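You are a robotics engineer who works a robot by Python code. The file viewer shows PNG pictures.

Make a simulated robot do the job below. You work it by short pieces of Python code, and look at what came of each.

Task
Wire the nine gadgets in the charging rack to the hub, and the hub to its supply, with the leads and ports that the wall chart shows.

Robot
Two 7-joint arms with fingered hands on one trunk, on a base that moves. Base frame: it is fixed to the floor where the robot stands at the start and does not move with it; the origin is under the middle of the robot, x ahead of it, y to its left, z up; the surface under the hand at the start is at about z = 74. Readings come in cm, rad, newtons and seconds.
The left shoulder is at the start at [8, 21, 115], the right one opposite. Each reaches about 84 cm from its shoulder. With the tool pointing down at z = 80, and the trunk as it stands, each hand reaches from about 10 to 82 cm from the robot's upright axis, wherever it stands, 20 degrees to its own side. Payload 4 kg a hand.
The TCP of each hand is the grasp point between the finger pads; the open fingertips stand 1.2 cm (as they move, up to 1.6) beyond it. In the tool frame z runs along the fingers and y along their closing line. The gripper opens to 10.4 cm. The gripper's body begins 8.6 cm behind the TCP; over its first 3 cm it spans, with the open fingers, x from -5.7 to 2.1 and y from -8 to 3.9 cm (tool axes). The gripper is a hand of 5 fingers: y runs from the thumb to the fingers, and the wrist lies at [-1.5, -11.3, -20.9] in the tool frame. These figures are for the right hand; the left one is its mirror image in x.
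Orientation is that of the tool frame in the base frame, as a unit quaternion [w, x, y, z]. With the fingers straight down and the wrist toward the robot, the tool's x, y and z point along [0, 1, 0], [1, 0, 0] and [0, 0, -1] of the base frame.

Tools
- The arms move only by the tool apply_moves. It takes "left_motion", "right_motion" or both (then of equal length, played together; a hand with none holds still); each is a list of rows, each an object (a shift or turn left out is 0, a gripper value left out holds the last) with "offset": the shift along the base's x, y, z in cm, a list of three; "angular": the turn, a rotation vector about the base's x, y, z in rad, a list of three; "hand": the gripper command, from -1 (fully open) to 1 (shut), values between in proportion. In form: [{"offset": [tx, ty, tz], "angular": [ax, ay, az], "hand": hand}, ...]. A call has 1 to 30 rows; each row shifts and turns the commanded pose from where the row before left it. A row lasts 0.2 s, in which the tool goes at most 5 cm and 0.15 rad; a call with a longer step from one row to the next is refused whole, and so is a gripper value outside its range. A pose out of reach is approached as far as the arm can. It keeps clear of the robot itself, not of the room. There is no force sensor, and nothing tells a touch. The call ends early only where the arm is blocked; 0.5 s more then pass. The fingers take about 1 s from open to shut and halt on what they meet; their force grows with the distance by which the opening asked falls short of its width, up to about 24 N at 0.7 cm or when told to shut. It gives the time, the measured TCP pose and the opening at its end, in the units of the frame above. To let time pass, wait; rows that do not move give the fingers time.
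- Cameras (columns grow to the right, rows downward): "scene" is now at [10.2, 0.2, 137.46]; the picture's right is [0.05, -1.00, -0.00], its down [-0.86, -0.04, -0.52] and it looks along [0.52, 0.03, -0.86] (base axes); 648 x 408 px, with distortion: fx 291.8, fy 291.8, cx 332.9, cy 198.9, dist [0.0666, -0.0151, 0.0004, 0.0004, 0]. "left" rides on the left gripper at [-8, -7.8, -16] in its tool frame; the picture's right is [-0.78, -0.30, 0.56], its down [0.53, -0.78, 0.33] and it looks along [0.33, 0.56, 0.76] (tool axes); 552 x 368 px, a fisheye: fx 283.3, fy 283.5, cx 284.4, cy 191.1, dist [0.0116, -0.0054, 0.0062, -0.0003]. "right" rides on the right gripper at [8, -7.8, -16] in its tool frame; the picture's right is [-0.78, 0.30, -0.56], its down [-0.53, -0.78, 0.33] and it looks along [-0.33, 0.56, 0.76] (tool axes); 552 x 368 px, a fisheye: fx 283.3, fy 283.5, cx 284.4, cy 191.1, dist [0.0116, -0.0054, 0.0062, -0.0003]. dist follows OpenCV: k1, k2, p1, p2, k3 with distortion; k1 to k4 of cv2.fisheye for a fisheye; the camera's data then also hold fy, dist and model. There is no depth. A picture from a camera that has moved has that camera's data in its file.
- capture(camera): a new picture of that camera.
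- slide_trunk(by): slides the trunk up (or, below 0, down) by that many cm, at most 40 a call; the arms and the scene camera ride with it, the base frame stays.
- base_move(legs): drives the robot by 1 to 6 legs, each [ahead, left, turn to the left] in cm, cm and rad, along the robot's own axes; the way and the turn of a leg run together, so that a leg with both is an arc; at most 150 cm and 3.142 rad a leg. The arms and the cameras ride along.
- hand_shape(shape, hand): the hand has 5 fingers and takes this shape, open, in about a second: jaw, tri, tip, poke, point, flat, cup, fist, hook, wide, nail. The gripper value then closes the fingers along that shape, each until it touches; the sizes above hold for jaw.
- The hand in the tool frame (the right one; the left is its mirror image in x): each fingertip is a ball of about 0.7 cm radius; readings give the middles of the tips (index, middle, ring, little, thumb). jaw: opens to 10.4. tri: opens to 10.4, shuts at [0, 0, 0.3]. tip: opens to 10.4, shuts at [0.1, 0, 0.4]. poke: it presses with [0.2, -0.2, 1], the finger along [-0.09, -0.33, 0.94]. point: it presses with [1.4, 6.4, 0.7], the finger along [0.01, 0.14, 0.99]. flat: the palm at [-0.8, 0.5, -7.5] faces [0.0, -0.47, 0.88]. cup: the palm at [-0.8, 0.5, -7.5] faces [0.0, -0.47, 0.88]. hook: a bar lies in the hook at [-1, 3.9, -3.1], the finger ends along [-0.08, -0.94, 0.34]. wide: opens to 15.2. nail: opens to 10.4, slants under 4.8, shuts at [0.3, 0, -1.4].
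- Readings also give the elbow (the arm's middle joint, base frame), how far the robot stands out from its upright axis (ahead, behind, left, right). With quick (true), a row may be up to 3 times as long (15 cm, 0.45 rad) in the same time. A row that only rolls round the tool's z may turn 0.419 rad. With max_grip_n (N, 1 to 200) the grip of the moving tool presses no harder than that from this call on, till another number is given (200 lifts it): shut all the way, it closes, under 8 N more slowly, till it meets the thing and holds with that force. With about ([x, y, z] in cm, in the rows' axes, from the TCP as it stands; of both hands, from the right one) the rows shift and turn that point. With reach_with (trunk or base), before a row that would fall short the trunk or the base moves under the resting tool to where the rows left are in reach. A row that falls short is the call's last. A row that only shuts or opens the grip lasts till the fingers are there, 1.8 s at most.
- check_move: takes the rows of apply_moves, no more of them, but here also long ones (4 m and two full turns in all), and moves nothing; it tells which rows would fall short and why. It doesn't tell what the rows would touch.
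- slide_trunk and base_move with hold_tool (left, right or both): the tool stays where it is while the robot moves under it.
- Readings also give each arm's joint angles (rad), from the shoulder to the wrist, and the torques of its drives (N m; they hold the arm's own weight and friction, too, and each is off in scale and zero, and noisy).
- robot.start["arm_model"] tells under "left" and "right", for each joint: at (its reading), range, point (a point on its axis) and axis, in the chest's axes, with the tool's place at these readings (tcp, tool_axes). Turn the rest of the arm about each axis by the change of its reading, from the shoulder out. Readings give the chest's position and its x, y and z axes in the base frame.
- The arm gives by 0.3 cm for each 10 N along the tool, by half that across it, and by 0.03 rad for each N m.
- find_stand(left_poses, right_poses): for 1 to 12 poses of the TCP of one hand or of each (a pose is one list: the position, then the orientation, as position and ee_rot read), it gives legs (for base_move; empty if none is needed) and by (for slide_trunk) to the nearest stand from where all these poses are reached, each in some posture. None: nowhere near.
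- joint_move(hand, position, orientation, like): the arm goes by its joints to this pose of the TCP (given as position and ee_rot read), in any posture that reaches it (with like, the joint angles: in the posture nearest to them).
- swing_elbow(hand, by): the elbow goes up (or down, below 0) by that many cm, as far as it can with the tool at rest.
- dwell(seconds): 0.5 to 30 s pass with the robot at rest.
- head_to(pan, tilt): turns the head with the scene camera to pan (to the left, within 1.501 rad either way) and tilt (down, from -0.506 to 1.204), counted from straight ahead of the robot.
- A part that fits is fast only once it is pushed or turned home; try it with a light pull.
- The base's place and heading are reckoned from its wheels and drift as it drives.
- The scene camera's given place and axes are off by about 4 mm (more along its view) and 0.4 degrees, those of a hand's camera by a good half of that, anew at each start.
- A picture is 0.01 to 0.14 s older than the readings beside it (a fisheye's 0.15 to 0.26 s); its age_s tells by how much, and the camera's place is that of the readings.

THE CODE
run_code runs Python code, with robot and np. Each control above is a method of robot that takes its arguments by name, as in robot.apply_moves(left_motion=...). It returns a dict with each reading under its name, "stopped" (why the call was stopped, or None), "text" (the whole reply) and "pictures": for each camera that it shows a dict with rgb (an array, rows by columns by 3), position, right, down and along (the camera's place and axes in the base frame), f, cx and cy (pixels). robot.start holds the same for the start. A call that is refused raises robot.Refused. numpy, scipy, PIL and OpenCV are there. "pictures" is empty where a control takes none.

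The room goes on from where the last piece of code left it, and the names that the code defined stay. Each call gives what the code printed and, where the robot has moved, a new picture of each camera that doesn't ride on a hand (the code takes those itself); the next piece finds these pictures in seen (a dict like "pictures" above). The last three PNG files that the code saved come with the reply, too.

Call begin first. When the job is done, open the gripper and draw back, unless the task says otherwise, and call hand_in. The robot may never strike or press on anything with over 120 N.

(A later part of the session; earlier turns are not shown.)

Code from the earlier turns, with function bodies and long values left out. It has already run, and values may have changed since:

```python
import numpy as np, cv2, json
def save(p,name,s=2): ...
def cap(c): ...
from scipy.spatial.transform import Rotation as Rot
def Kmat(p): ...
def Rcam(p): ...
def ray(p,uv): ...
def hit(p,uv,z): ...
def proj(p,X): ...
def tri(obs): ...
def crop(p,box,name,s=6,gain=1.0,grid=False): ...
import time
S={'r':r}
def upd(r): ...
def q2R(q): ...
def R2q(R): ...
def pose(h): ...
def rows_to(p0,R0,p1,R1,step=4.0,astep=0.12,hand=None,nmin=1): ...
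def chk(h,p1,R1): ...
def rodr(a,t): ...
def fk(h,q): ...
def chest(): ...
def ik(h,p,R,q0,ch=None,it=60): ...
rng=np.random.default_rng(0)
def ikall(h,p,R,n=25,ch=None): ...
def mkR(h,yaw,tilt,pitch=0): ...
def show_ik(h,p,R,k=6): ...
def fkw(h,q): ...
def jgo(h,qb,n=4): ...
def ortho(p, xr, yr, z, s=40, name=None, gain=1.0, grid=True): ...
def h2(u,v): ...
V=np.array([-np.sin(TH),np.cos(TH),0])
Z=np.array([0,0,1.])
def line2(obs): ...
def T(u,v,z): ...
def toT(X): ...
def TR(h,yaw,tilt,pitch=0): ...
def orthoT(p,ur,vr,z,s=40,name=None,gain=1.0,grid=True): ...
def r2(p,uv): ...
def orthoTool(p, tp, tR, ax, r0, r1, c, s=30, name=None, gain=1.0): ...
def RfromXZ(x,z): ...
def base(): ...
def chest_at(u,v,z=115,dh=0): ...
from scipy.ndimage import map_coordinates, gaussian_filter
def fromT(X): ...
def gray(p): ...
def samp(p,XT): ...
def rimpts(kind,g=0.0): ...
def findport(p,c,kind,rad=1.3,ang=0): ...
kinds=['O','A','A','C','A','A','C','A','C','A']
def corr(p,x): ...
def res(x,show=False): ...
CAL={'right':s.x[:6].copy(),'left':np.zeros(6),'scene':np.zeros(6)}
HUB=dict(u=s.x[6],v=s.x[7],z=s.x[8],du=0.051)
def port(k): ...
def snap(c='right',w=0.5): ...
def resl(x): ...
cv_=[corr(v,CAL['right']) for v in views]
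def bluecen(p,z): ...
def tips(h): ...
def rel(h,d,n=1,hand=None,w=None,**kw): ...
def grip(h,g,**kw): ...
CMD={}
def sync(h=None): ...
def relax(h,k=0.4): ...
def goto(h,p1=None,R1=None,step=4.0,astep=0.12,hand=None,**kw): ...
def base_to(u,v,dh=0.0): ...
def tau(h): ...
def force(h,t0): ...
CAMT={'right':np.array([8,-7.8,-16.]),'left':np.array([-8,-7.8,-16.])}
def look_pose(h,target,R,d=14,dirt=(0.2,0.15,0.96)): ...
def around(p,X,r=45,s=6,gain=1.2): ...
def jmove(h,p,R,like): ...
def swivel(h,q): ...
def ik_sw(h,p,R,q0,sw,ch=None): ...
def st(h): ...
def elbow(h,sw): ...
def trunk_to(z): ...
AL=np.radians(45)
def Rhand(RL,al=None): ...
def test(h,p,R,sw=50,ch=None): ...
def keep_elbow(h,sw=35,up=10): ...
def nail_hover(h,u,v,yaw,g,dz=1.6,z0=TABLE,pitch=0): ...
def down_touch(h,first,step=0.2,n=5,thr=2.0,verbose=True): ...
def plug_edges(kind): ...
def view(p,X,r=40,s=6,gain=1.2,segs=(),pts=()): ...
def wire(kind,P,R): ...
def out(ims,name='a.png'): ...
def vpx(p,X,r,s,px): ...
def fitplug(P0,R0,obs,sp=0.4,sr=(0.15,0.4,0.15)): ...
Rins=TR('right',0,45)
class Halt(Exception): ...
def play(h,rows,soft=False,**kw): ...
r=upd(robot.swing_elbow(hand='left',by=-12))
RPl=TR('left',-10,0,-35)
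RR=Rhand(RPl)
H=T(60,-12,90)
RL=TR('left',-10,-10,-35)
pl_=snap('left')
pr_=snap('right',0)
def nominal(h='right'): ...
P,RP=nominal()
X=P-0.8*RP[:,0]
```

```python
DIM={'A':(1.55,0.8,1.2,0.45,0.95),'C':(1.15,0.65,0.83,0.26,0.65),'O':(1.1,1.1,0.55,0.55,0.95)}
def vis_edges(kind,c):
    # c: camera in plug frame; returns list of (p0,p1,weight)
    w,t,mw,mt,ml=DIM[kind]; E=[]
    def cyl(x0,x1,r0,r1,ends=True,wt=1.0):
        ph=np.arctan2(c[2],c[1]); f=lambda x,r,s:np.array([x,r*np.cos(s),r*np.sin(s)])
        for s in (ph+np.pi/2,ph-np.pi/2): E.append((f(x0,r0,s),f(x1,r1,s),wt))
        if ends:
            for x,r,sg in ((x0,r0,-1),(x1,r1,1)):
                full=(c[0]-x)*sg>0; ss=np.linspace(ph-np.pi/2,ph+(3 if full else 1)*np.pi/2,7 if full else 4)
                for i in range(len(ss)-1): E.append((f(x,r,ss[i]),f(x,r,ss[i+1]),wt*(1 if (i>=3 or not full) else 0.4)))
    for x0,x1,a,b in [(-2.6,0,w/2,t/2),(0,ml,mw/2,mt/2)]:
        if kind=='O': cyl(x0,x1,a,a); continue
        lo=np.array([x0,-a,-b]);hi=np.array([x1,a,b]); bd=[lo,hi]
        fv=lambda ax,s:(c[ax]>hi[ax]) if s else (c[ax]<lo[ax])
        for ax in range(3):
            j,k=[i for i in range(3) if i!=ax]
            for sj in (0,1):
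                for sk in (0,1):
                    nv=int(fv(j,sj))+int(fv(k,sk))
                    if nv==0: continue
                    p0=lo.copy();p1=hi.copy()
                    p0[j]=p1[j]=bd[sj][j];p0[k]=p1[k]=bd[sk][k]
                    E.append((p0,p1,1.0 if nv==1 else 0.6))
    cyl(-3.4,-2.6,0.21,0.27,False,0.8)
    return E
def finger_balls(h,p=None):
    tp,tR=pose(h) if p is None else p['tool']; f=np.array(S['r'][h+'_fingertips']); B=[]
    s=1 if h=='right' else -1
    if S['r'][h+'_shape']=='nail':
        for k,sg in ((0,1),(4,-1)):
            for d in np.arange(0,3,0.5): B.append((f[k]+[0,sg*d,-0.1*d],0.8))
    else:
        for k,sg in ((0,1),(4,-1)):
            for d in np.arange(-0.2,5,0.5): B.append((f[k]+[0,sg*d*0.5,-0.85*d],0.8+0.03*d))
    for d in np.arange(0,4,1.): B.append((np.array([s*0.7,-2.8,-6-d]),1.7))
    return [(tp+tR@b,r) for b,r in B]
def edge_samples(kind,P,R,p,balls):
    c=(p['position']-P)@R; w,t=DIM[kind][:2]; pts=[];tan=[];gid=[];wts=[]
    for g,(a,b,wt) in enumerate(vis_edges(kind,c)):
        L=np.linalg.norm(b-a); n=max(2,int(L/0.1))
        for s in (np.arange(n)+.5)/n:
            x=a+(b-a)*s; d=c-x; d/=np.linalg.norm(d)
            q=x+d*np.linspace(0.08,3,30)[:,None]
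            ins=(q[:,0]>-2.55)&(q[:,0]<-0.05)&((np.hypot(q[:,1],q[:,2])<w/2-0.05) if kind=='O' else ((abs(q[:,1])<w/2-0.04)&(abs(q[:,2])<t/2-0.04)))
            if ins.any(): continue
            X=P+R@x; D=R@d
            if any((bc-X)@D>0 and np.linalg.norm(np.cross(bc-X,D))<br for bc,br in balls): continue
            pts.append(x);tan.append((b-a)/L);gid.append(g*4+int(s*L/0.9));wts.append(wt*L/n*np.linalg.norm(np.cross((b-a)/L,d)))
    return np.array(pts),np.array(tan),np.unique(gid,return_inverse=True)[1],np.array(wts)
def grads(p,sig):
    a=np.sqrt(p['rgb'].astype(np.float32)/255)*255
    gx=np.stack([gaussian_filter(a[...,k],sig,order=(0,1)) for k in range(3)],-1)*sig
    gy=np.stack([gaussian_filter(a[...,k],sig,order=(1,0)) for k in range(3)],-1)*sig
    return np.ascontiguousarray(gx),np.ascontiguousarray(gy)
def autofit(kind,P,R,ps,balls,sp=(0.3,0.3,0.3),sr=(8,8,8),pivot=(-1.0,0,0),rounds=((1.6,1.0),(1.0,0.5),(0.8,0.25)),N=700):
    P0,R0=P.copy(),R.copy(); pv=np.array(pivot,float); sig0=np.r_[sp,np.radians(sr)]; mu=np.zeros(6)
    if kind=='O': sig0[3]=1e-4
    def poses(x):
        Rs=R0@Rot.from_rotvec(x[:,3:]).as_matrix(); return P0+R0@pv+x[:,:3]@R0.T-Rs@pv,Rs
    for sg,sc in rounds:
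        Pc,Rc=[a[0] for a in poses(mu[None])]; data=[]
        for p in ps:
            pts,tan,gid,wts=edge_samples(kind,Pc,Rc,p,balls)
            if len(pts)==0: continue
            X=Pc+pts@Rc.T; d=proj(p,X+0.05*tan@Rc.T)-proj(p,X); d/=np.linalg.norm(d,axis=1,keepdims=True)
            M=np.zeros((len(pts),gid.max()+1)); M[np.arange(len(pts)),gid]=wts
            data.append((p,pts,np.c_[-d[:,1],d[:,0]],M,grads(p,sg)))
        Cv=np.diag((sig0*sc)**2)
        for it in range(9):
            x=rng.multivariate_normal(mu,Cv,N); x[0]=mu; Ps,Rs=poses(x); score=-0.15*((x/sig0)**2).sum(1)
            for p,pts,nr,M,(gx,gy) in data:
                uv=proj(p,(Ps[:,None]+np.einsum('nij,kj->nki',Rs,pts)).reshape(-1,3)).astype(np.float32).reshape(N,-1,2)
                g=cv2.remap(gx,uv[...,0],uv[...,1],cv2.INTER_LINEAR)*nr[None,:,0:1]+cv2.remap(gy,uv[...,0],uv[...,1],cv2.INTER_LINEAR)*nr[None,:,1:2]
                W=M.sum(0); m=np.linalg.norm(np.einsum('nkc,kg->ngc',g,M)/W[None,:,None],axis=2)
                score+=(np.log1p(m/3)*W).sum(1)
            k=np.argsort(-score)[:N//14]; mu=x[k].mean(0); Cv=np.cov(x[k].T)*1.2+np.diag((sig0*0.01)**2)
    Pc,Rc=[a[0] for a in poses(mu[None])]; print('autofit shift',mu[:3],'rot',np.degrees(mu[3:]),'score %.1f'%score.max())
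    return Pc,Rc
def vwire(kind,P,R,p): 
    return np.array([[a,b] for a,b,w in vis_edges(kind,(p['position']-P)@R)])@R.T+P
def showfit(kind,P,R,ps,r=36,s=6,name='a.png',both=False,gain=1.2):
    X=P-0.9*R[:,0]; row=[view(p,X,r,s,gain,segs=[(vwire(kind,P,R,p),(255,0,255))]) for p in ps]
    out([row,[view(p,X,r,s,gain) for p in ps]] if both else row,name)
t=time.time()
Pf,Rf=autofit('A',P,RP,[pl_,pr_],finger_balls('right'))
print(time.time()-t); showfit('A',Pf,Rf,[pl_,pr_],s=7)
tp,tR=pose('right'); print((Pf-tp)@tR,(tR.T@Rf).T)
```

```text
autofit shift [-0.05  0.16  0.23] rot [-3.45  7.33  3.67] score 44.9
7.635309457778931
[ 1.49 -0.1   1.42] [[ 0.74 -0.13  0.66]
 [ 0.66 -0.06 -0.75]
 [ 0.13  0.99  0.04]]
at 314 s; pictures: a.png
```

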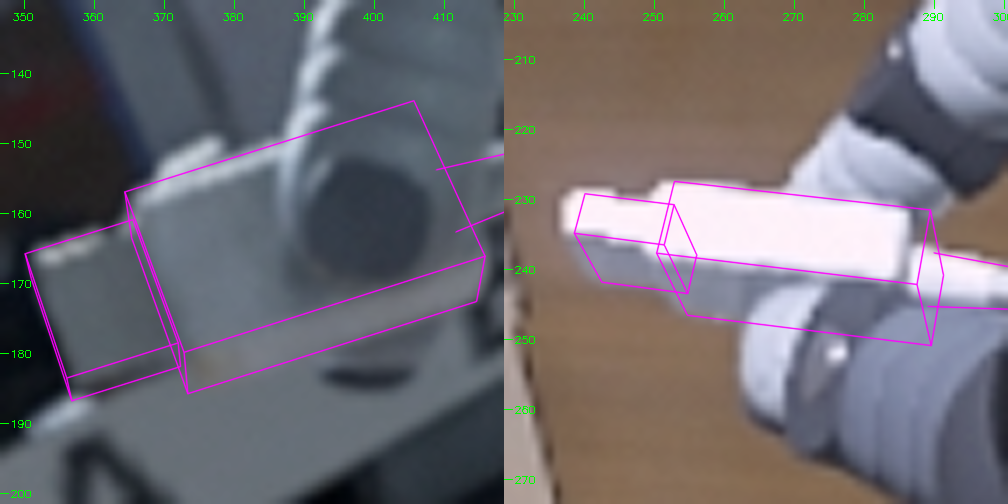

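```python
def ballsegs(c,r,p):
    d=c-p['position']; d/=np.linalg.norm(d); a=np.cross(d,Z); a/=np.linalg.norm(a); b=np.cross(d,a)
    t=np.linspace(0,2*np.pi,25); Q=c+r*(np.outer(np.cos(t),a)+np.outer(np.sin(t),b)); return np.stack([Q[:-1],Q[1:]],1)
rows=[]
for p,hh in ((pl_,'left'),(pr_,'right')):
    tp_=fromT(tips(hh)); X=tp_.mean(0)
    rows.append([view(q,X,45,5,1.3,segs=[(ballsegs(c,0.7,q),(0,255,0)) for c in tp_]) for q in (p,p['raw'])])
    print(hh,(p['raw']['position']-pose(hh)[0])@pose(hh)[1])
out(rows)
```

```text
left [ -8.04  -7.68 -15.96]
right [  8.14  -7.8  -16.02]
at 314 s; pictures: a.png
```

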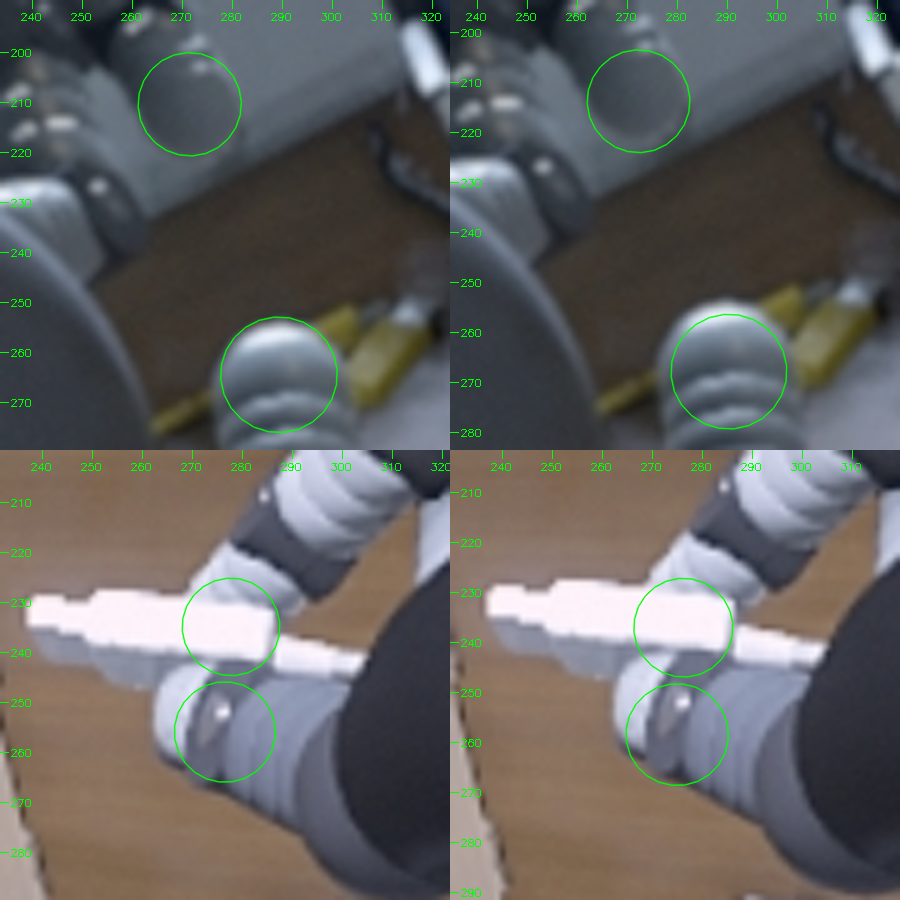

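```python
h='right'; L=[]
for i in range(8):
    rel(h,(0,-0.5,0.3) if i<4 else (0,0.5,0.3)); upd(robot.dwell(seconds=0.5)); r=robot.capture(camera=h); p=r['pictures'][h]
    Rt=q2R(r['right_ee_rot']); pt=np.array(r['right_position'])
    print(toT(pt-CMD[h][0]),toT(p['position']-CMD[h][1]@CAMT[h]-CMD[h][0]),(p['position']-pt)@Rt,np.degrees(Rot.from_matrix(Rt@CMD[h][1].T).as_rotvec()),np.array(r['right_position'])-S['r']['right_position'])
```

```text
Traceback (most recent call last):
  File "code72", line 5, in <module>
    Rt=q2R(r['right_ee_rot']); pt=np.array(r['right_position'])
           ~^^^^^^^^^^^^^^^^
KeyError: 'right_ee_rot'
at 315 s; pictures: scene
```

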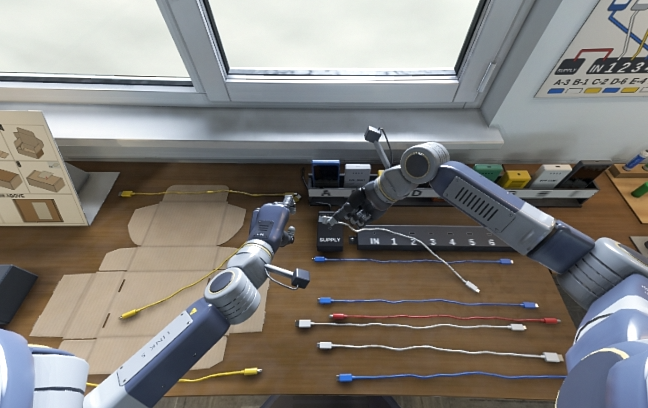

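```python
for i in range(1,8):
    rel(h,(0,-0.5,0.3) if i<4 else (0,0.5,0.3)); upd(robot.dwell(seconds=0.5)); p=cap(h)
    pt,Rt=pose(h)
    print(toT(pt-CMD[h][0]),toT(p['position']-CMD[h][1]@CAMT[h]-CMD[h][0]),(p['position']-pt)@Rt,np.degrees(Rot.from_matrix(Rt@CMD[h][1].T).as_rotvec()),np.round(CMD[h][1].T@p['along'],4).tolist())
```

```text
[ 0.   -0.12  0.07] [ 0.05  0.01 -0.05] [  8.08  -7.71 -15.84] [ 0.02  0.12 -0.17] [-0.3348, 0.5564, 0.7605]
[0.07 0.07 0.05] [0.06 0.06 0.05] [  8.01  -7.83 -15.98] [ 0.02  0.12 -0.17] [-0.3356, 0.5536, 0.7622]
[ 0.07 -0.02 -0.06] [ 0.    0.   -0.03] [  8.    -7.89 -15.94] [ 0.02  0.12 -0.17] [-0.3356, 0.5557, 0.7606]
[ 0.01 -0.05  0.03] [ 0.03 -0.02  0.1 ] [  8.09  -7.87 -15.99] [ 0.02  0.12 -0.17] [-0.3343, 0.5556, 0.7612]
[ 0.21 -0.14  0.  ] [ 0.06  0.09 -0.01] [  8.05  -7.92 -15.72] [ 0.02  0.12 -0.17] [-0.3349, 0.5544, 0.762]
[ 0.01 -0.08 -0.02] [0.1  0.06 0.05] [  8.2   -7.85 -15.93] [ 0.02  0.12 -0.17] [-0.3355, 0.5552, 0.761]
[-0.   -0.05 -0.04] [0.14 0.06 0.05] [  8.23  -7.83 -15.98] [ 0.02  0.12 -0.17] [-0.3338, 0.555, 0.7619]
at 323 s; pictures: scene
```

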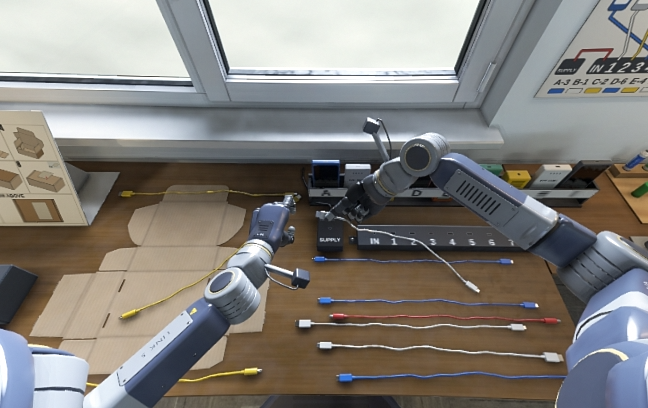

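```python
def autofit(kind,P,R,ps,balls,sp=(0.3,0.3,0.3),sr=(8,8,8),pivot=(-1.0,0,0),rounds=((1.6,1.0),(1.0,0.5),(0.8,0.25)),N=600,sax=0.15,quiet=False):
    # first view is the reference; the others may be shifted along the plug's axis
    P0,R0=P.copy(),R.copy(); pv=np.array(pivot,float); sig0=np.r_[sp,np.radians(sr),sax]; mu=np.zeros(7)
    if kind=='O': sig0[3]=1e-4
    def poses(x):
        Rs=R0@Rot.from_rotvec(x[:,3:6]).as_matrix(); return P0+R0@pv+x[:,:3]@R0.T-Rs@pv,Rs
    for sg,sc in rounds:
        Pc,Rc=[a[0] for a in poses(mu[None])]; data=[]
        for i,p in enumerate(ps):
            pts,tan,gid,wts=edge_samples(kind,Pc,Rc,p,balls)
            if len(pts)==0: continue
            X=Pc+pts@Rc.T; d=proj(p,X+0.05*tan@Rc.T)-proj(p,X); d/=np.linalg.norm(d,axis=1,keepdims=True)
            M=np.zeros((len(pts),gid.max()+1)); M[np.arange(len(pts)),gid]=wts
            data.append((i,p,pts,np.c_[-d[:,1],d[:,0]],M,grads(p,sg)))
        Cv=np.diag((sig0*sc)**2)
        for it in range(9):
            x=rng.multivariate_normal(mu,Cv,N); x[0]=mu; Ps,Rs=poses(x); score=-0.2*((x/sig0)**2).sum(1)
            for i,p,pts,nr,M,(gx,gy) in data:
                Pi=Ps+(i>0)*x[:,6:7]*R0[:,0]
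                uv=proj(p,(Pi[:,None]+(Rs@pts.T).transpose(0,2,1)).reshape(-1,3)).astype(np.float32).reshape(N,-1,2)
                g=cv2.remap(gx,uv[...,0],uv[...,1],cv2.INTER_LINEAR)*nr[None,:,0:1]+cv2.remap(gy,uv[...,0],uv[...,1],cv2.INTER_LINEAR)*nr[None,:,1:2]
                W=M.sum(0); m=np.linalg.norm((g.transpose(0,2,1)@M)/W,axis=1)
                score+=(np.log1p(m/3)*W).sum(1)
            k=np.argsort(-score)[:N//12]; mu=x[k].mean(0); Cv=np.cov(x[k].T)*1.2+np.diag((sig0*0.01)**2)
    Pc,Rc=[a[0] for a in poses(mu[None])]; S['ax']=mu[6]; S['score']=score.max()
    if not quiet: print('autofit shift',mu[:3],'rot',np.degrees(mu[3:6]),'ax %.2f score %.1f'%(mu[6],score.max()))
    return Pc,Rc
def showfit(kind,P,R,ps,r=36,s=6,name='a.png',both=False,gain=1.2):
    X=P-0.9*R[:,0]; row=[view(p,X,r,s,gain,segs=[(vwire(kind,P+(i>0)*S.get('ax',0)*R[:,0],R,p),(255,0,255))]) for i,p in enumerate(ps)]
    out([row,[view(p,X,r,s,gain) for p in ps]] if both else row,name)
S_r=S['r']; S['r']=dict(S_r); S['r']['right_position']=pr_['tool'][0]
Pf,Rf=autofit('A',Pf,Rf,[pr_,pl_],finger_balls('right',pr_))
S['r']=S_r
showfit('A',Pf,Rf,[pr_,pl_],s=7)
G={}
def hold(kind,P,R,p):
    Rc=Rcam(p); G.update(kind=kind,P=(P-p['position'])@Rc,R=Rc.T@R)
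def held(p):
    Rc=Rcam(p); return p['position']+Rc@G['P'],Rc@G['R']
def camof(h,tp,tR):
    x=np.array([[-0.7770,0.2980,-0.5550],[-0.5345,-0.7770,0.3330],[-0.3345,0.5552,0.7612]]); 
    if h=='left': x=x*np.array([[1,-1,-1],[-1,1,1],[-1,1,1]])
    u_,_,vt=np.linalg.svd(x); x=u_@vt
    d=dict(position=tp+tR@CAMT[h],right=tR@x[0],down=tR@x[1],along=tR@x[2]); return corr(d,CAL[h])
def held_tool():
    c=camof('right',np.zeros(3),np.eye(3)); return held(c)
hold('A',Pf,Rf,pr_); print(held_tool()[0],held_tool()[1].T)
print(np.round(Rcam(pr_['raw']).T@pr_['tool'][1],4).tolist())
```

```text
autofit shift [0.19 0.01 0.02] rot [-1.8   0.25 -0.27] ax -0.22 score 49.6
[ 1.52 -0.17  1.59] [[ 0.74 -0.13  0.66]
 [ 0.65 -0.08 -0.75]
 [ 0.16  0.99  0.03]]
[[-0.7753, 0.2963, -0.5578], [-0.5364, -0.7753, 0.3336], [-0.3336, 0.5578, 0.76]]
at 323 s; pictures: a.png
```

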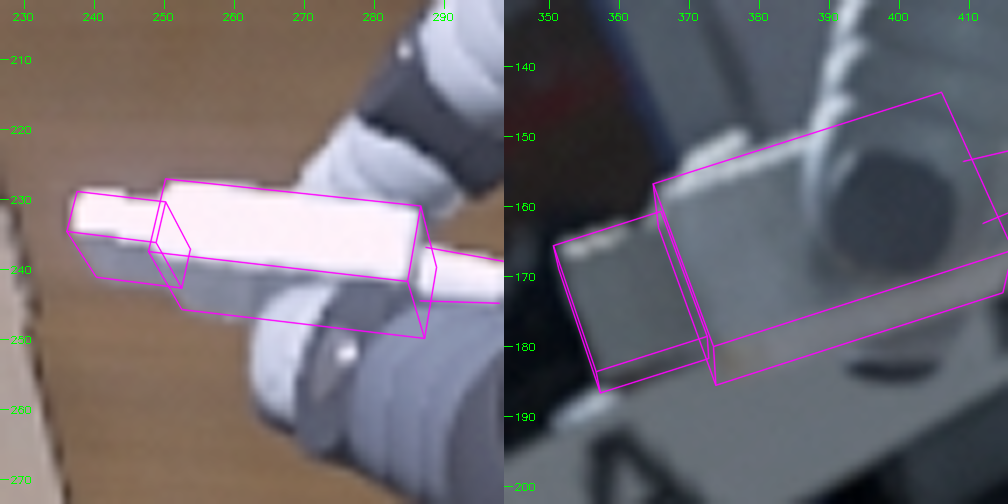

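```python
def Rdes(yaw=0.6):
    w=rodr(Z,np.radians(yaw))@V; a=-Z; return np.stack([a,w,np.cross(a,w)],1)
def tip_pose(tipT,Rd):
    Pt,Rt=held_tool(); R=Rd@Rt.T; return T(*tipT)-R@(Pt+DIM[G['kind']][4]*Rt[:,0]),R
goto('left',T(66,6,96),TR('left',-20,-10,-20)); goto('left',T(66,20,98)); st('left')
goto('right',T(60,-36,93),TR('right',0,0),step=2,astep=0.08); st('right')
p,R=tip_pose(port(7)+[-3,0,8],Rdes()); goto('right',p,R,step=2,astep=0.08); st('right')
p,R=tip_pose(port(7)+[0,0,2.5],Rdes()); goto('right',p,R,step=2); st('right')
pr_=snap('right'); save(pr_,'b.png',2)
def portsegs(c,kind,ang=0.01):
    Q=rimpts(kind)@rodr(Z,ang).T+c
    if kind=='O': Q=fromT(Q); return np.stack([Q,np.roll(Q,1,0)],1)
    Q=fromT(Q); return np.array([[Q[i],Q[i+11]] for i in (0,12,24,36)])
P,RP=held(pr_)
out([view(pr_,P-Z*1.5,50,8,1.5,segs=[(vwire('A',P,RP,pr_),(255,0,255)),(portsegs(port(7),'A'),(0,255,0)),(portsegs(port(6),'C'),(0,255,0))])])
```

```text
left tcp [66.05 19.94 97.95] q [ 1.48  0.69 -1.11  1.77  1.24 -1.17 -0.39] elb [24.04 27.17 99.19] sw 36 open 2.59
right tcp [ 60.13 -36.17  92.79] q [ 1.28  1.33 -1.85  2.1   0.67 -1.08  1.04] elb [ 30.89 -62.01 116.58] sw 86 open 0.03
right tcp [ 61.23 -58.53  88.19] q [ 1.28  1.32 -2.25  1.8  -0.08 -1.31  1.11] elb [ 31.48 -62.19 116.98] sw 104 open 0.03
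right tcp [ 64.49 -58.31  82.77] q [ 1.16  1.2  -2.26  1.57 -0.12 -1.25  1.16] elb [ 34.3  -59.64 113.34] sw 103 open 0.03
at 336 s; pictures: scene, b.png, a.png
```

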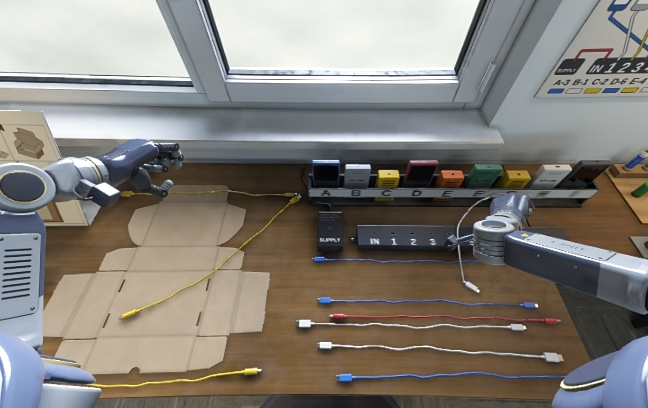

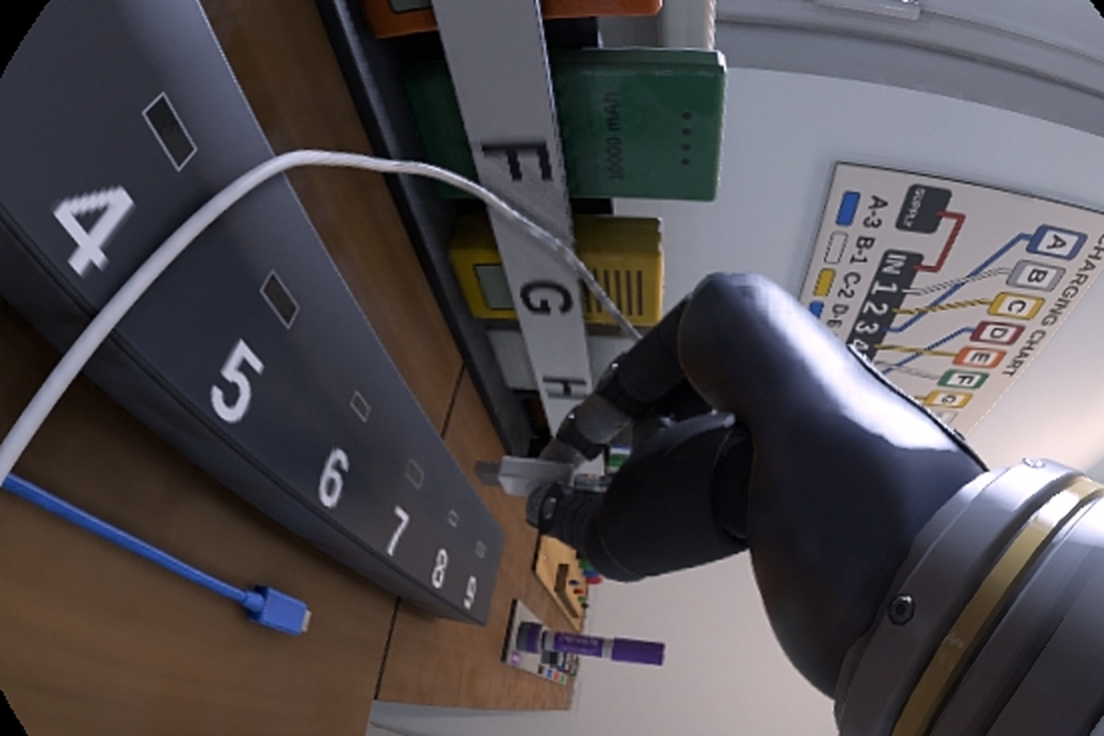

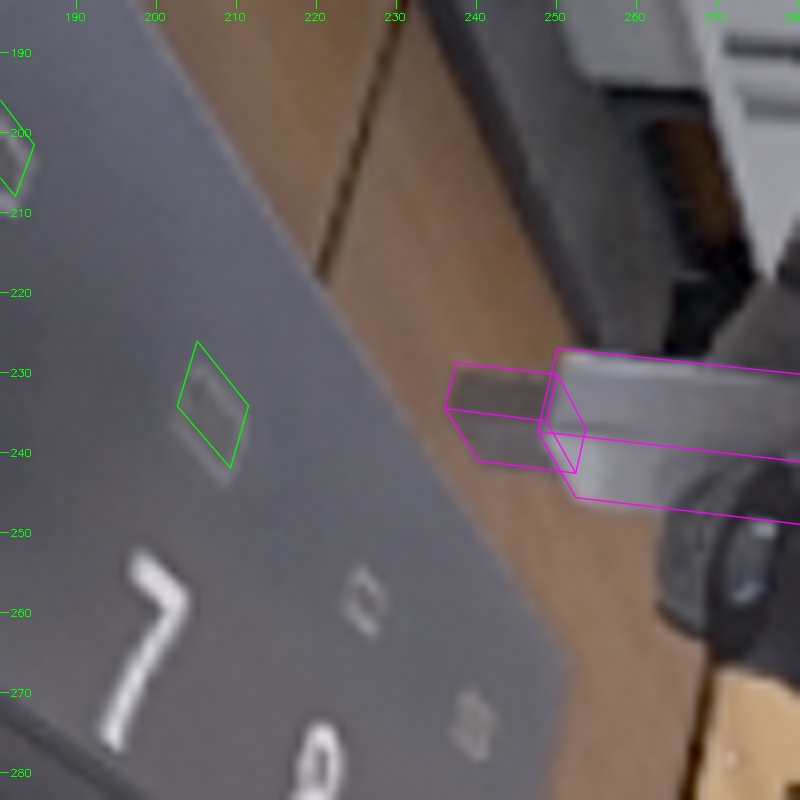

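```python
RIM={'A':[0.335,0.73],'C':[0.235,0.53],'O':[0.37,0.37]}
def rimpts(kind,g=0.0):
    a,b=RIM[kind]; a+=g;b+=g
    if kind=='O':
        t=np.linspace(0,2*np.pi,48,endpoint=False); return np.c_[a*np.cos(t),a*np.sin(t),0*t]
    t=np.linspace(-1,1,12); o=np.ones(12)
    return np.c_[np.r_[a*o,-a*o,a*t,a*t],np.r_[b*t,b*t,b*o,-b*o],np.zeros(48)]
def ridge(p,sig):
    key='ridge%.1f'%sig
    if key not in p:
        g=np.sqrt(gray(p)/255)*255; p[key]=(gaussian_filter(g,sig*0.7)-gaussian_filter(g,sig*1.8)).astype(np.float32)
    return p[key]
def cem(f,sig,mu=None,N=500,its=10,sc=1.0):
    mu=np.zeros(len(sig)) if mu is None else mu; Cv=np.diag((np.array(sig)*sc)**2)
    for it in range(its):
        x=rng.multivariate_normal(mu,Cv,N); x[0]=mu; s=f(x); k=np.argsort(-s)[:N//15]
        mu=x[k].mean(0); Cv=np.cov(x[k].T)*1.2+np.diag((np.array(sig)*0.004)**2)
    return mu,s.max()
def rimscore(p,Q,sig):  # Q (N,M,3) table coords
    uv=proj(p,fromT(Q).reshape(-1,3)).astype(np.float32).reshape(Q.shape[0],-1,2)
    return cv2.remap(ridge(p,sig),uv[...,0],uv[...,1],cv2.INTER_CUBIC,borderValue=0).mean(1)
def measure_rim(p,k):
    def f(x):
        b=rimpts(kinds[k])/np.r_[RIM[kinds[k]],1]
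        Q=b[None]*np.c_[np.array(RIM[kinds[k]])+x[:,2:4],np.ones(len(x))][:,None]+np.c_[x[:,:2],0*x[:,0]][:,None]+c
        return rimscore(p,Q,1.0)
    c,_=findport(p,port(k),kinds[k],0.7)
    mu,s=cem(f,[0.05,0.05,0.04,0.04]); print(k,c-port(k)+np.r_[mu[:2],0],np.round(np.array(RIM[kinds[k]])+mu[2:],3).tolist(),round(s,1))
for p,k in [(pr_,4),(pr_,5),(cv_[5],2),(cv_[5],3),(cv_[6],1),(cv_[7],0),(cv_[7],1)]: measure_rim(p,k)
```

```text
4 [-0.12  0.01  0.  ] [0.316, 0.7] 27.4
5 [-0.13 -0.01  0.  ] [0.314, 0.696] 16.9
2 [0.06 0.04 0.  ] [0.313, 0.692] 37.9
3 [0.04 0.08 0.  ] [0.216, 0.496] 25.1
1 [-0.04 -0.04  0.  ] [0.314, 0.694] 40.1
0 [0.04 0.09 0.  ] [0.365, 0.359] 35.3
1 [0.02 0.03 0.  ] [0.313, 0.701] 26.9
at 336 s; pictures: none, as the robot has not moved
```

```python
RIM={'A':[0.314,0.696],'C':[0.216,0.496],'O':[0.362,0.362]}
HUB['ang']=0.0102; HUB['c']=port(5).copy()
def port(k,H=None):
    H=H or HUB; return H['c']+rodr(Z,H['ang'])@np.array([0,-5.0*(k-5),0])
def inview(p,X,m=8):
    uv=proj(p,X); c=(np.array(X).reshape(-1,3)-p['position'])@p['along']
    return (uv[:,0]>m)&(uv[:,0]<p['rgb'].shape[1]-m)&(uv[:,1]>m)&(uv[:,1]<p['rgb'].shape[0]-m)&(c>0)
def fit_hub(p,k0=5,ks=range(10),sig=(0.2,0.25,0.12,0.004),quiet=False,apply=True):
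    ks=[k for k in ks if inview(p,T(*port(k)))[0]]; c0=port(k0)
    B={k:rimpts(kinds[k])+[0,-5.0*(k-k0),0] for k in ks}; sig=np.array(sig)
    def sc(x,sg):
        a=HUB['ang']+x[:,3]; ca,sa=np.cos(a)[:,None],np.sin(a)[:,None]; o=[]
        for k in ks:
            b=B[k]; Q=np.stack([ca*b[:,0]-sa*b[:,1],sa*b[:,0]+ca*b[:,1],0*ca*b[:,2]],-1)+c0+x[:,None,:3]
            o.append(rimscore(p,Q,sg))
        return np.array(o).T
    f=lambda sg:(lambda x:np.arcsinh(sc(x,sg)/3).sum(1)-0.03*((x/sig)**2).sum(1))
    mu,s=cem(f(1.5),sig,N=1500,its=4); mu,s=cem(f(1.0),sig,mu,sc=0.3,its=8)
    H=dict(HUB); H['ang']=HUB['ang']+mu[3]; H['c']=c0+mu[:3]+rodr(Z,H['ang'])@np.array([0,-5.0*(5-k0),0])
    if not quiet: print('hub shift',mu[:3],'ang %.2f'%np.degrees(H['ang']),dict(zip(ks,np.round(sc(mu[None],1.0)[0],0).tolist())))
    if apply: HUB.update(H)
    return H
def refit_held(p,sp=(0.08,0.03,0.08),sr=(1.5,1.5,1.0),quiet=False):
    P,R=held(p)
    P,R=autofit(G['kind'],P,R,[p],finger_balls('right',p),sp=sp,sr=sr,pivot=(-1.8,0,0),rounds=((1.0,1.0),(0.8,0.4)),N=400,quiet=quiet); hold(G['kind'],P,R,p); return P,R
def tipT(p):
    P,R=held(p); return toT(P+DIM[G['kind']][4]*R[:,0])
def showins(p,c,kind=None,r=30,s=10,name='a.png',gain=1.5,ang=None):
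    P,R=held(p); X=T(*c)+Z*0.8
    out([view(p,X,r,s,gain,segs=[(vwire(G['kind'],P,R,p),(255,0,255)),(portsegs(c,kind or G['kind'],HUB['ang'] if ang is None else ang),(0,255,0))]),view(p,X,r,s,gain)],name)
fit_hub(pr_,7); refit_held(pr_); d=port(7)-tipT(pr_); print('port-tip',d)
rel('right',d+[0,0,0.5],2)
pr_=snap('right'); fit_hub(pr_,7); refit_held(pr_); d=port(7)-tipT(pr_); print('port-tip',d); showins(pr_,port(7),s=9)
```

```text
hub shift [-0.19  0.03  0.05] ang 0.47 {4: 27.0, 5: 17.0, 6: 11.0, 7: 5.0, 8: 8.0, 9: 5.0}
autofit shift [-0.03 -0.   -0.02] rot [0.35 0.48 0.01] ax -0.00 score 18.9
port-tip [-0.35 -0.14 -2.55]
hub shift [-0.1  -0.1  -0.04] ang 0.35 {4: 18.0, 5: 12.0, 6: 7.0, 7: 5.0, 8: 7.0, 9: 5.0}
autofit shift [ 0.02 -0.    0.  ] rot [ 0.26 -0.23 -0.4 ] ax -0.00 score 20.6
port-tip [-0.05 -0.1  -0.44]
at 337 s; pictures: scene, a.png
```

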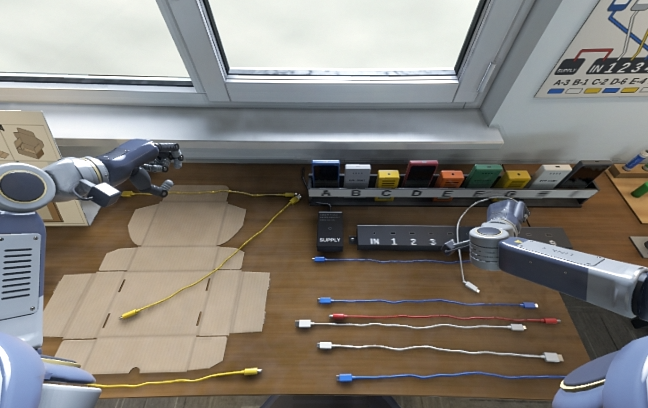

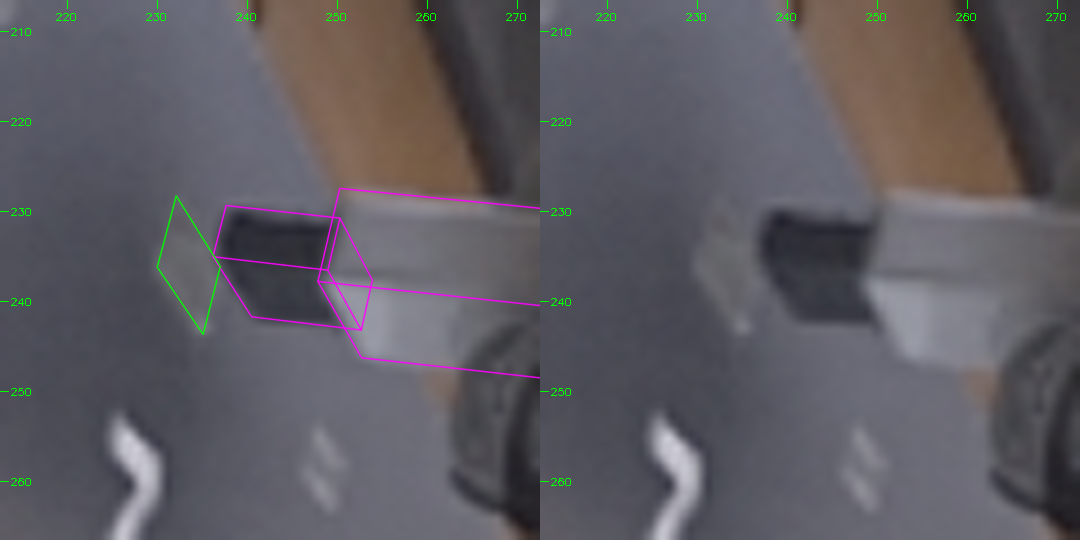

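```python
h='right'
rel(h,(d[0],d[1],-0.15)); t0=tau(h); z0=CMD[h][0][2]
for i in range(8):
    rel(h,(0,0,-0.15)); f=force(h,t0); print('cmd %.2f'%(CMD[h][0][2]-z0),toT(pose(h)[0]-CMD[h][0]),f)
    if f[2]>4: break
pr_=snap('right'); fit_hub(pr_,7); d=port(7)-tipT(pr_); print('port-tip',d); showins(pr_,port(7),s=9)
```

```text
cmd -0.15 [0.15 0.2  0.03] [-0.27  0.44  0.36]
cmd -0.30 [0.05 0.19 0.15] [-0.   -0.12 -0.24]
cmd -0.45 [ 0.02 -0.01  0.02] [ 0.77 -1.02 -1.11]
cmd -0.60 [0.26 0.14 0.14] [ 1.37 -0.32  1.47]
cmd -0.75 [0.27 0.08 0.24] [ 1.15 -1.28  2.45]
cmd -0.90 [ 0.25 -0.06  0.36] [ 1.39 -1.42  4.16]
hub shift [ 0.13  0.13 -0.14] ang 0.46 {4: 17.0, 5: 9.0, 6: 8.0, 7: 2.0, 8: 6.0, 9: 5.0}
port-tip [-0.1   0.2   0.27]
at 342 s; pictures: scene, a.png
```

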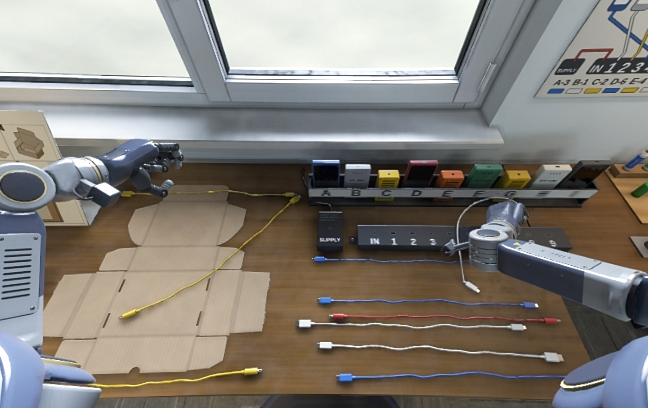

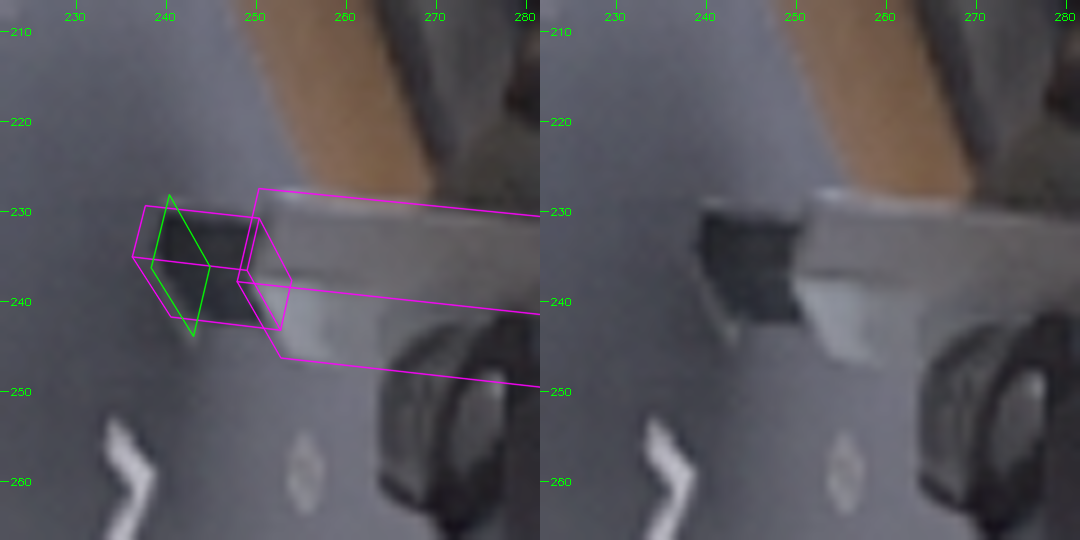

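```python
ims=[]
for i in range(5):
    rel(h,(0,0,-0.15)); f=force(h,t0); print('cmd %.2f'%(CMD[h][0][2]-z0),toT(pose(h)[0]-CMD[h][0]),f,S['r']['right_fingertips'][0],S['r']['right_fingertips'][4])
    p=snap('right'); ims.append(crop(p,(225,215,280,255),None,6,1.5))
    if f[2]>10: break
ims+= [ims[0]*0]*(6-len(ims)); out([ims[:3],ims[3:]])
```

```text
cmd -1.05 [0.16 0.01 0.27] [ 1.9  -1.05  4.41] [0.24, 0.57, 0.44] [-0.15, -0.97, 0.28]
cmd -1.20 [ 0.17 -0.04  0.4 ] [ 1.96 -1.19  4.5 ] [0.24, 0.57, 0.44] [-0.15, -0.97, 0.28]
cmd -1.35 [0.19 0.04 0.52] [ 1.28 -1.37  7.4 ] [0.24, 0.57, 0.44] [-0.15, -0.97, 0.28]
cmd -1.50 [ 0.19 -0.03  0.48] [ 0.21 -0.79  9.65] [0.24, 0.57, 0.44] [-0.15, -0.97, 0.28]
cmd -1.65 [ 0.3  -0.11  0.42] [ 0.88 -1.16  7.  ] [0.24, 0.57, 0.44] [-0.15, -0.97, 0.28]
at 347 s; pictures: scene, a.png
```

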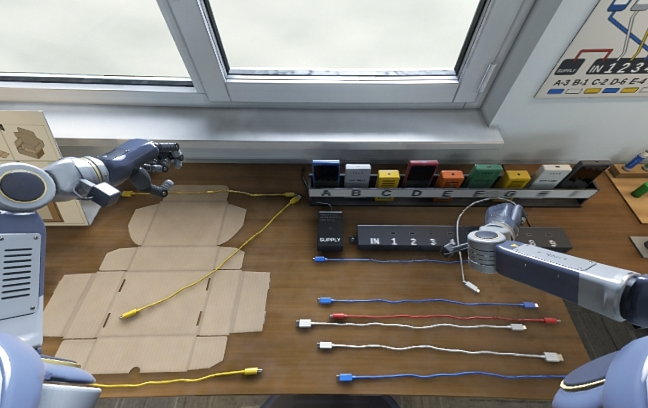

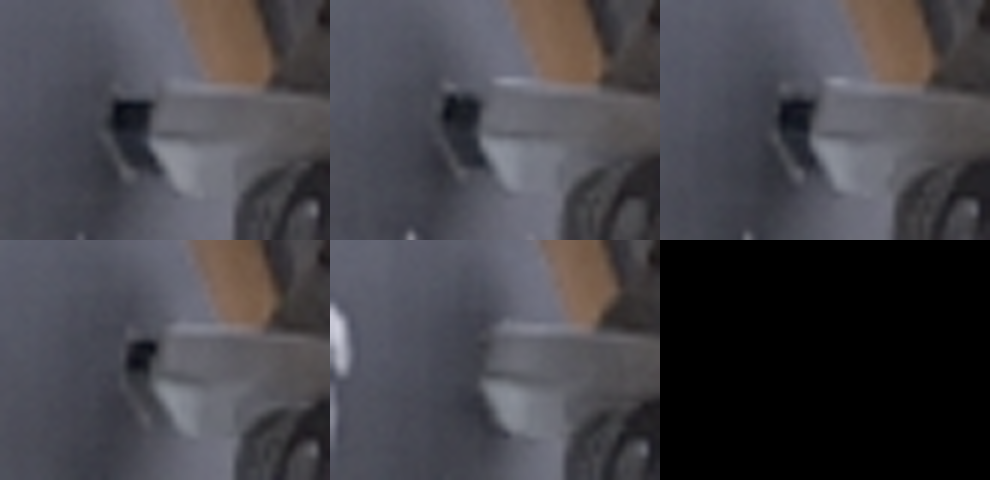

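```python
rel(h,(0,0,-0.15)); print(force(h,t0))
for i in range(7):
    rel(h,(0,0,0.2)); f=force(h,t0); print('cmd %.2f'%(CMD[h][0][2]-z0),toT(pose(h)[0]-CMD[h][0]),f)
    if f[2]<-2.8: break
p=snap('right'); a=crop(p,(225,205,300,265),None,6,1.5)
rel(h,(0,0,-0.4)); print(force(h,t0))
print(grip(h,0.55))
p=snap('right'); b=crop(p,(225,205,300,265),None,6,1.5); out([a,b])
goto(h,CMD[h][0]-3*CMD[h][1][:,2],step=1.5)
rel(h,(-3,0,8),4)
p=snap('right'); save(p,'b.png',2)
```

```text
[ 1.47 -0.7   7.48]
cmd -1.60 [ 0.19 -0.    0.18] [ 4.83 -3.62  3.16]
cmd -1.40 [ 0.16 -0.09  0.07] [ 4.05 -1.99  0.21]
cmd -1.20 [ 0.04 -0.08 -0.07] [ 5.72 -3.82 -3.43]
[ 2.93 -2.66  2.74]
2.25
at 354 s; pictures: scene, a.png, b.png
```

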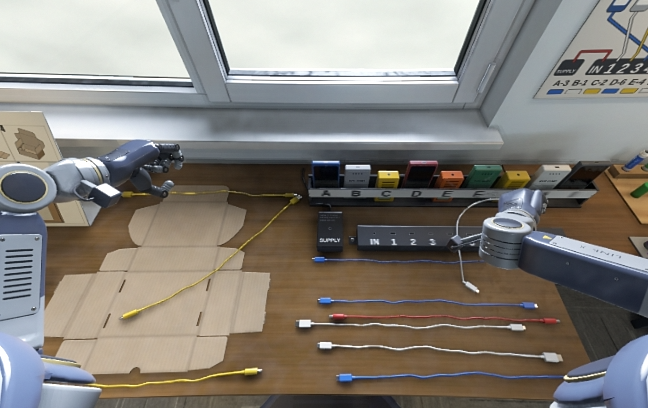

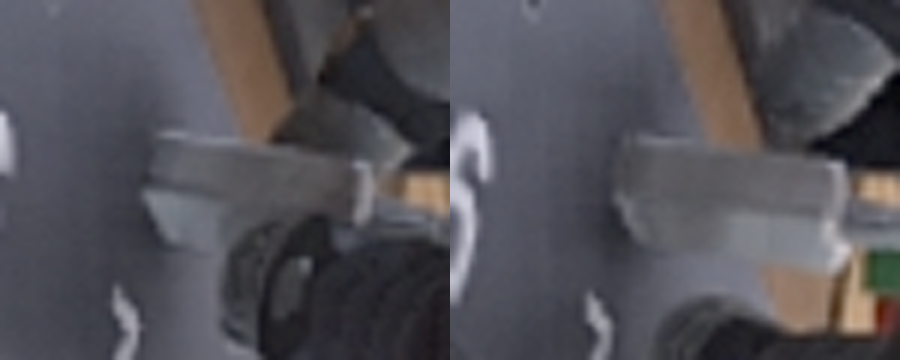

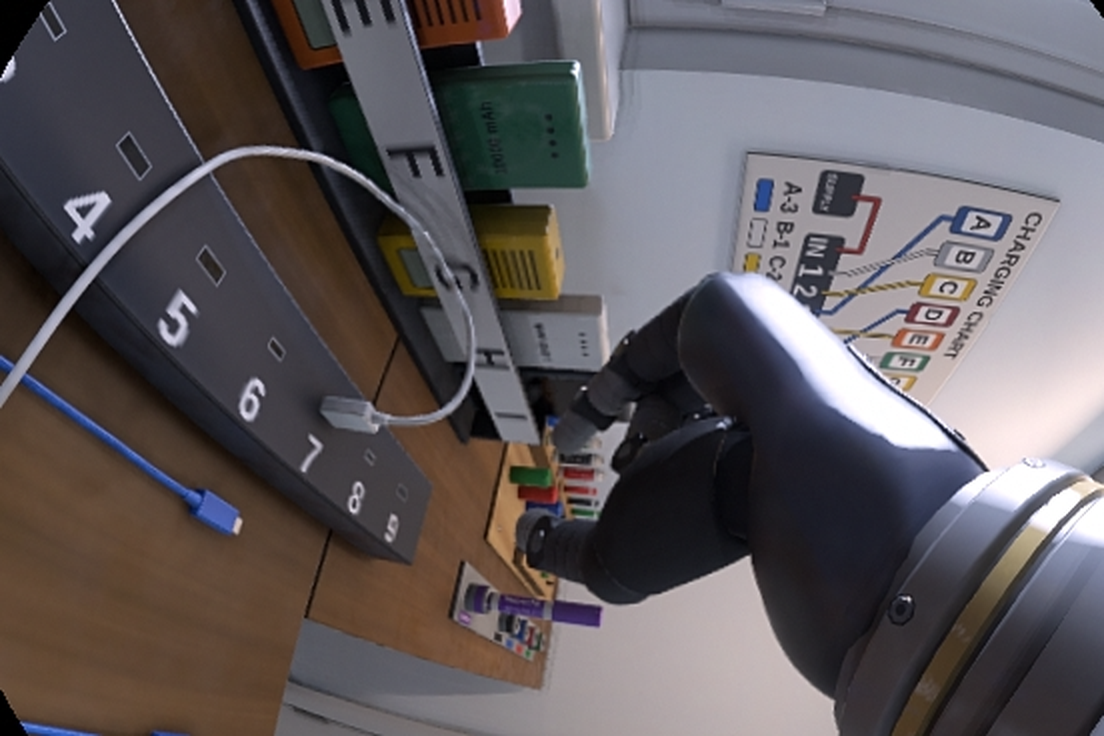

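```python
rel(h,(0,0,8),2)
gv=[]
Rs=TR('right',0,35)
for v in (-76,-68,-60,-52,-44,-36,-28):
    goto(h,T(79,v,97.5),Rs); gv.append(snap(h)); 
st(h)
out([[gv[i]['rgb'][:,:300] for i in (0,1,2,3)],[gv[i]['rgb'][:,:300] for i in (4,5,6,6)]])
```

```text
right tcp [ 78.93 -27.98  97.73] q [ 0.25  1.56 -1.83  1.24  0.78 -1.45  0.94] elb [ 53.02 -42.59 123.33] sw 102 open 2.24
at 367 s; pictures: scene, a.png
```

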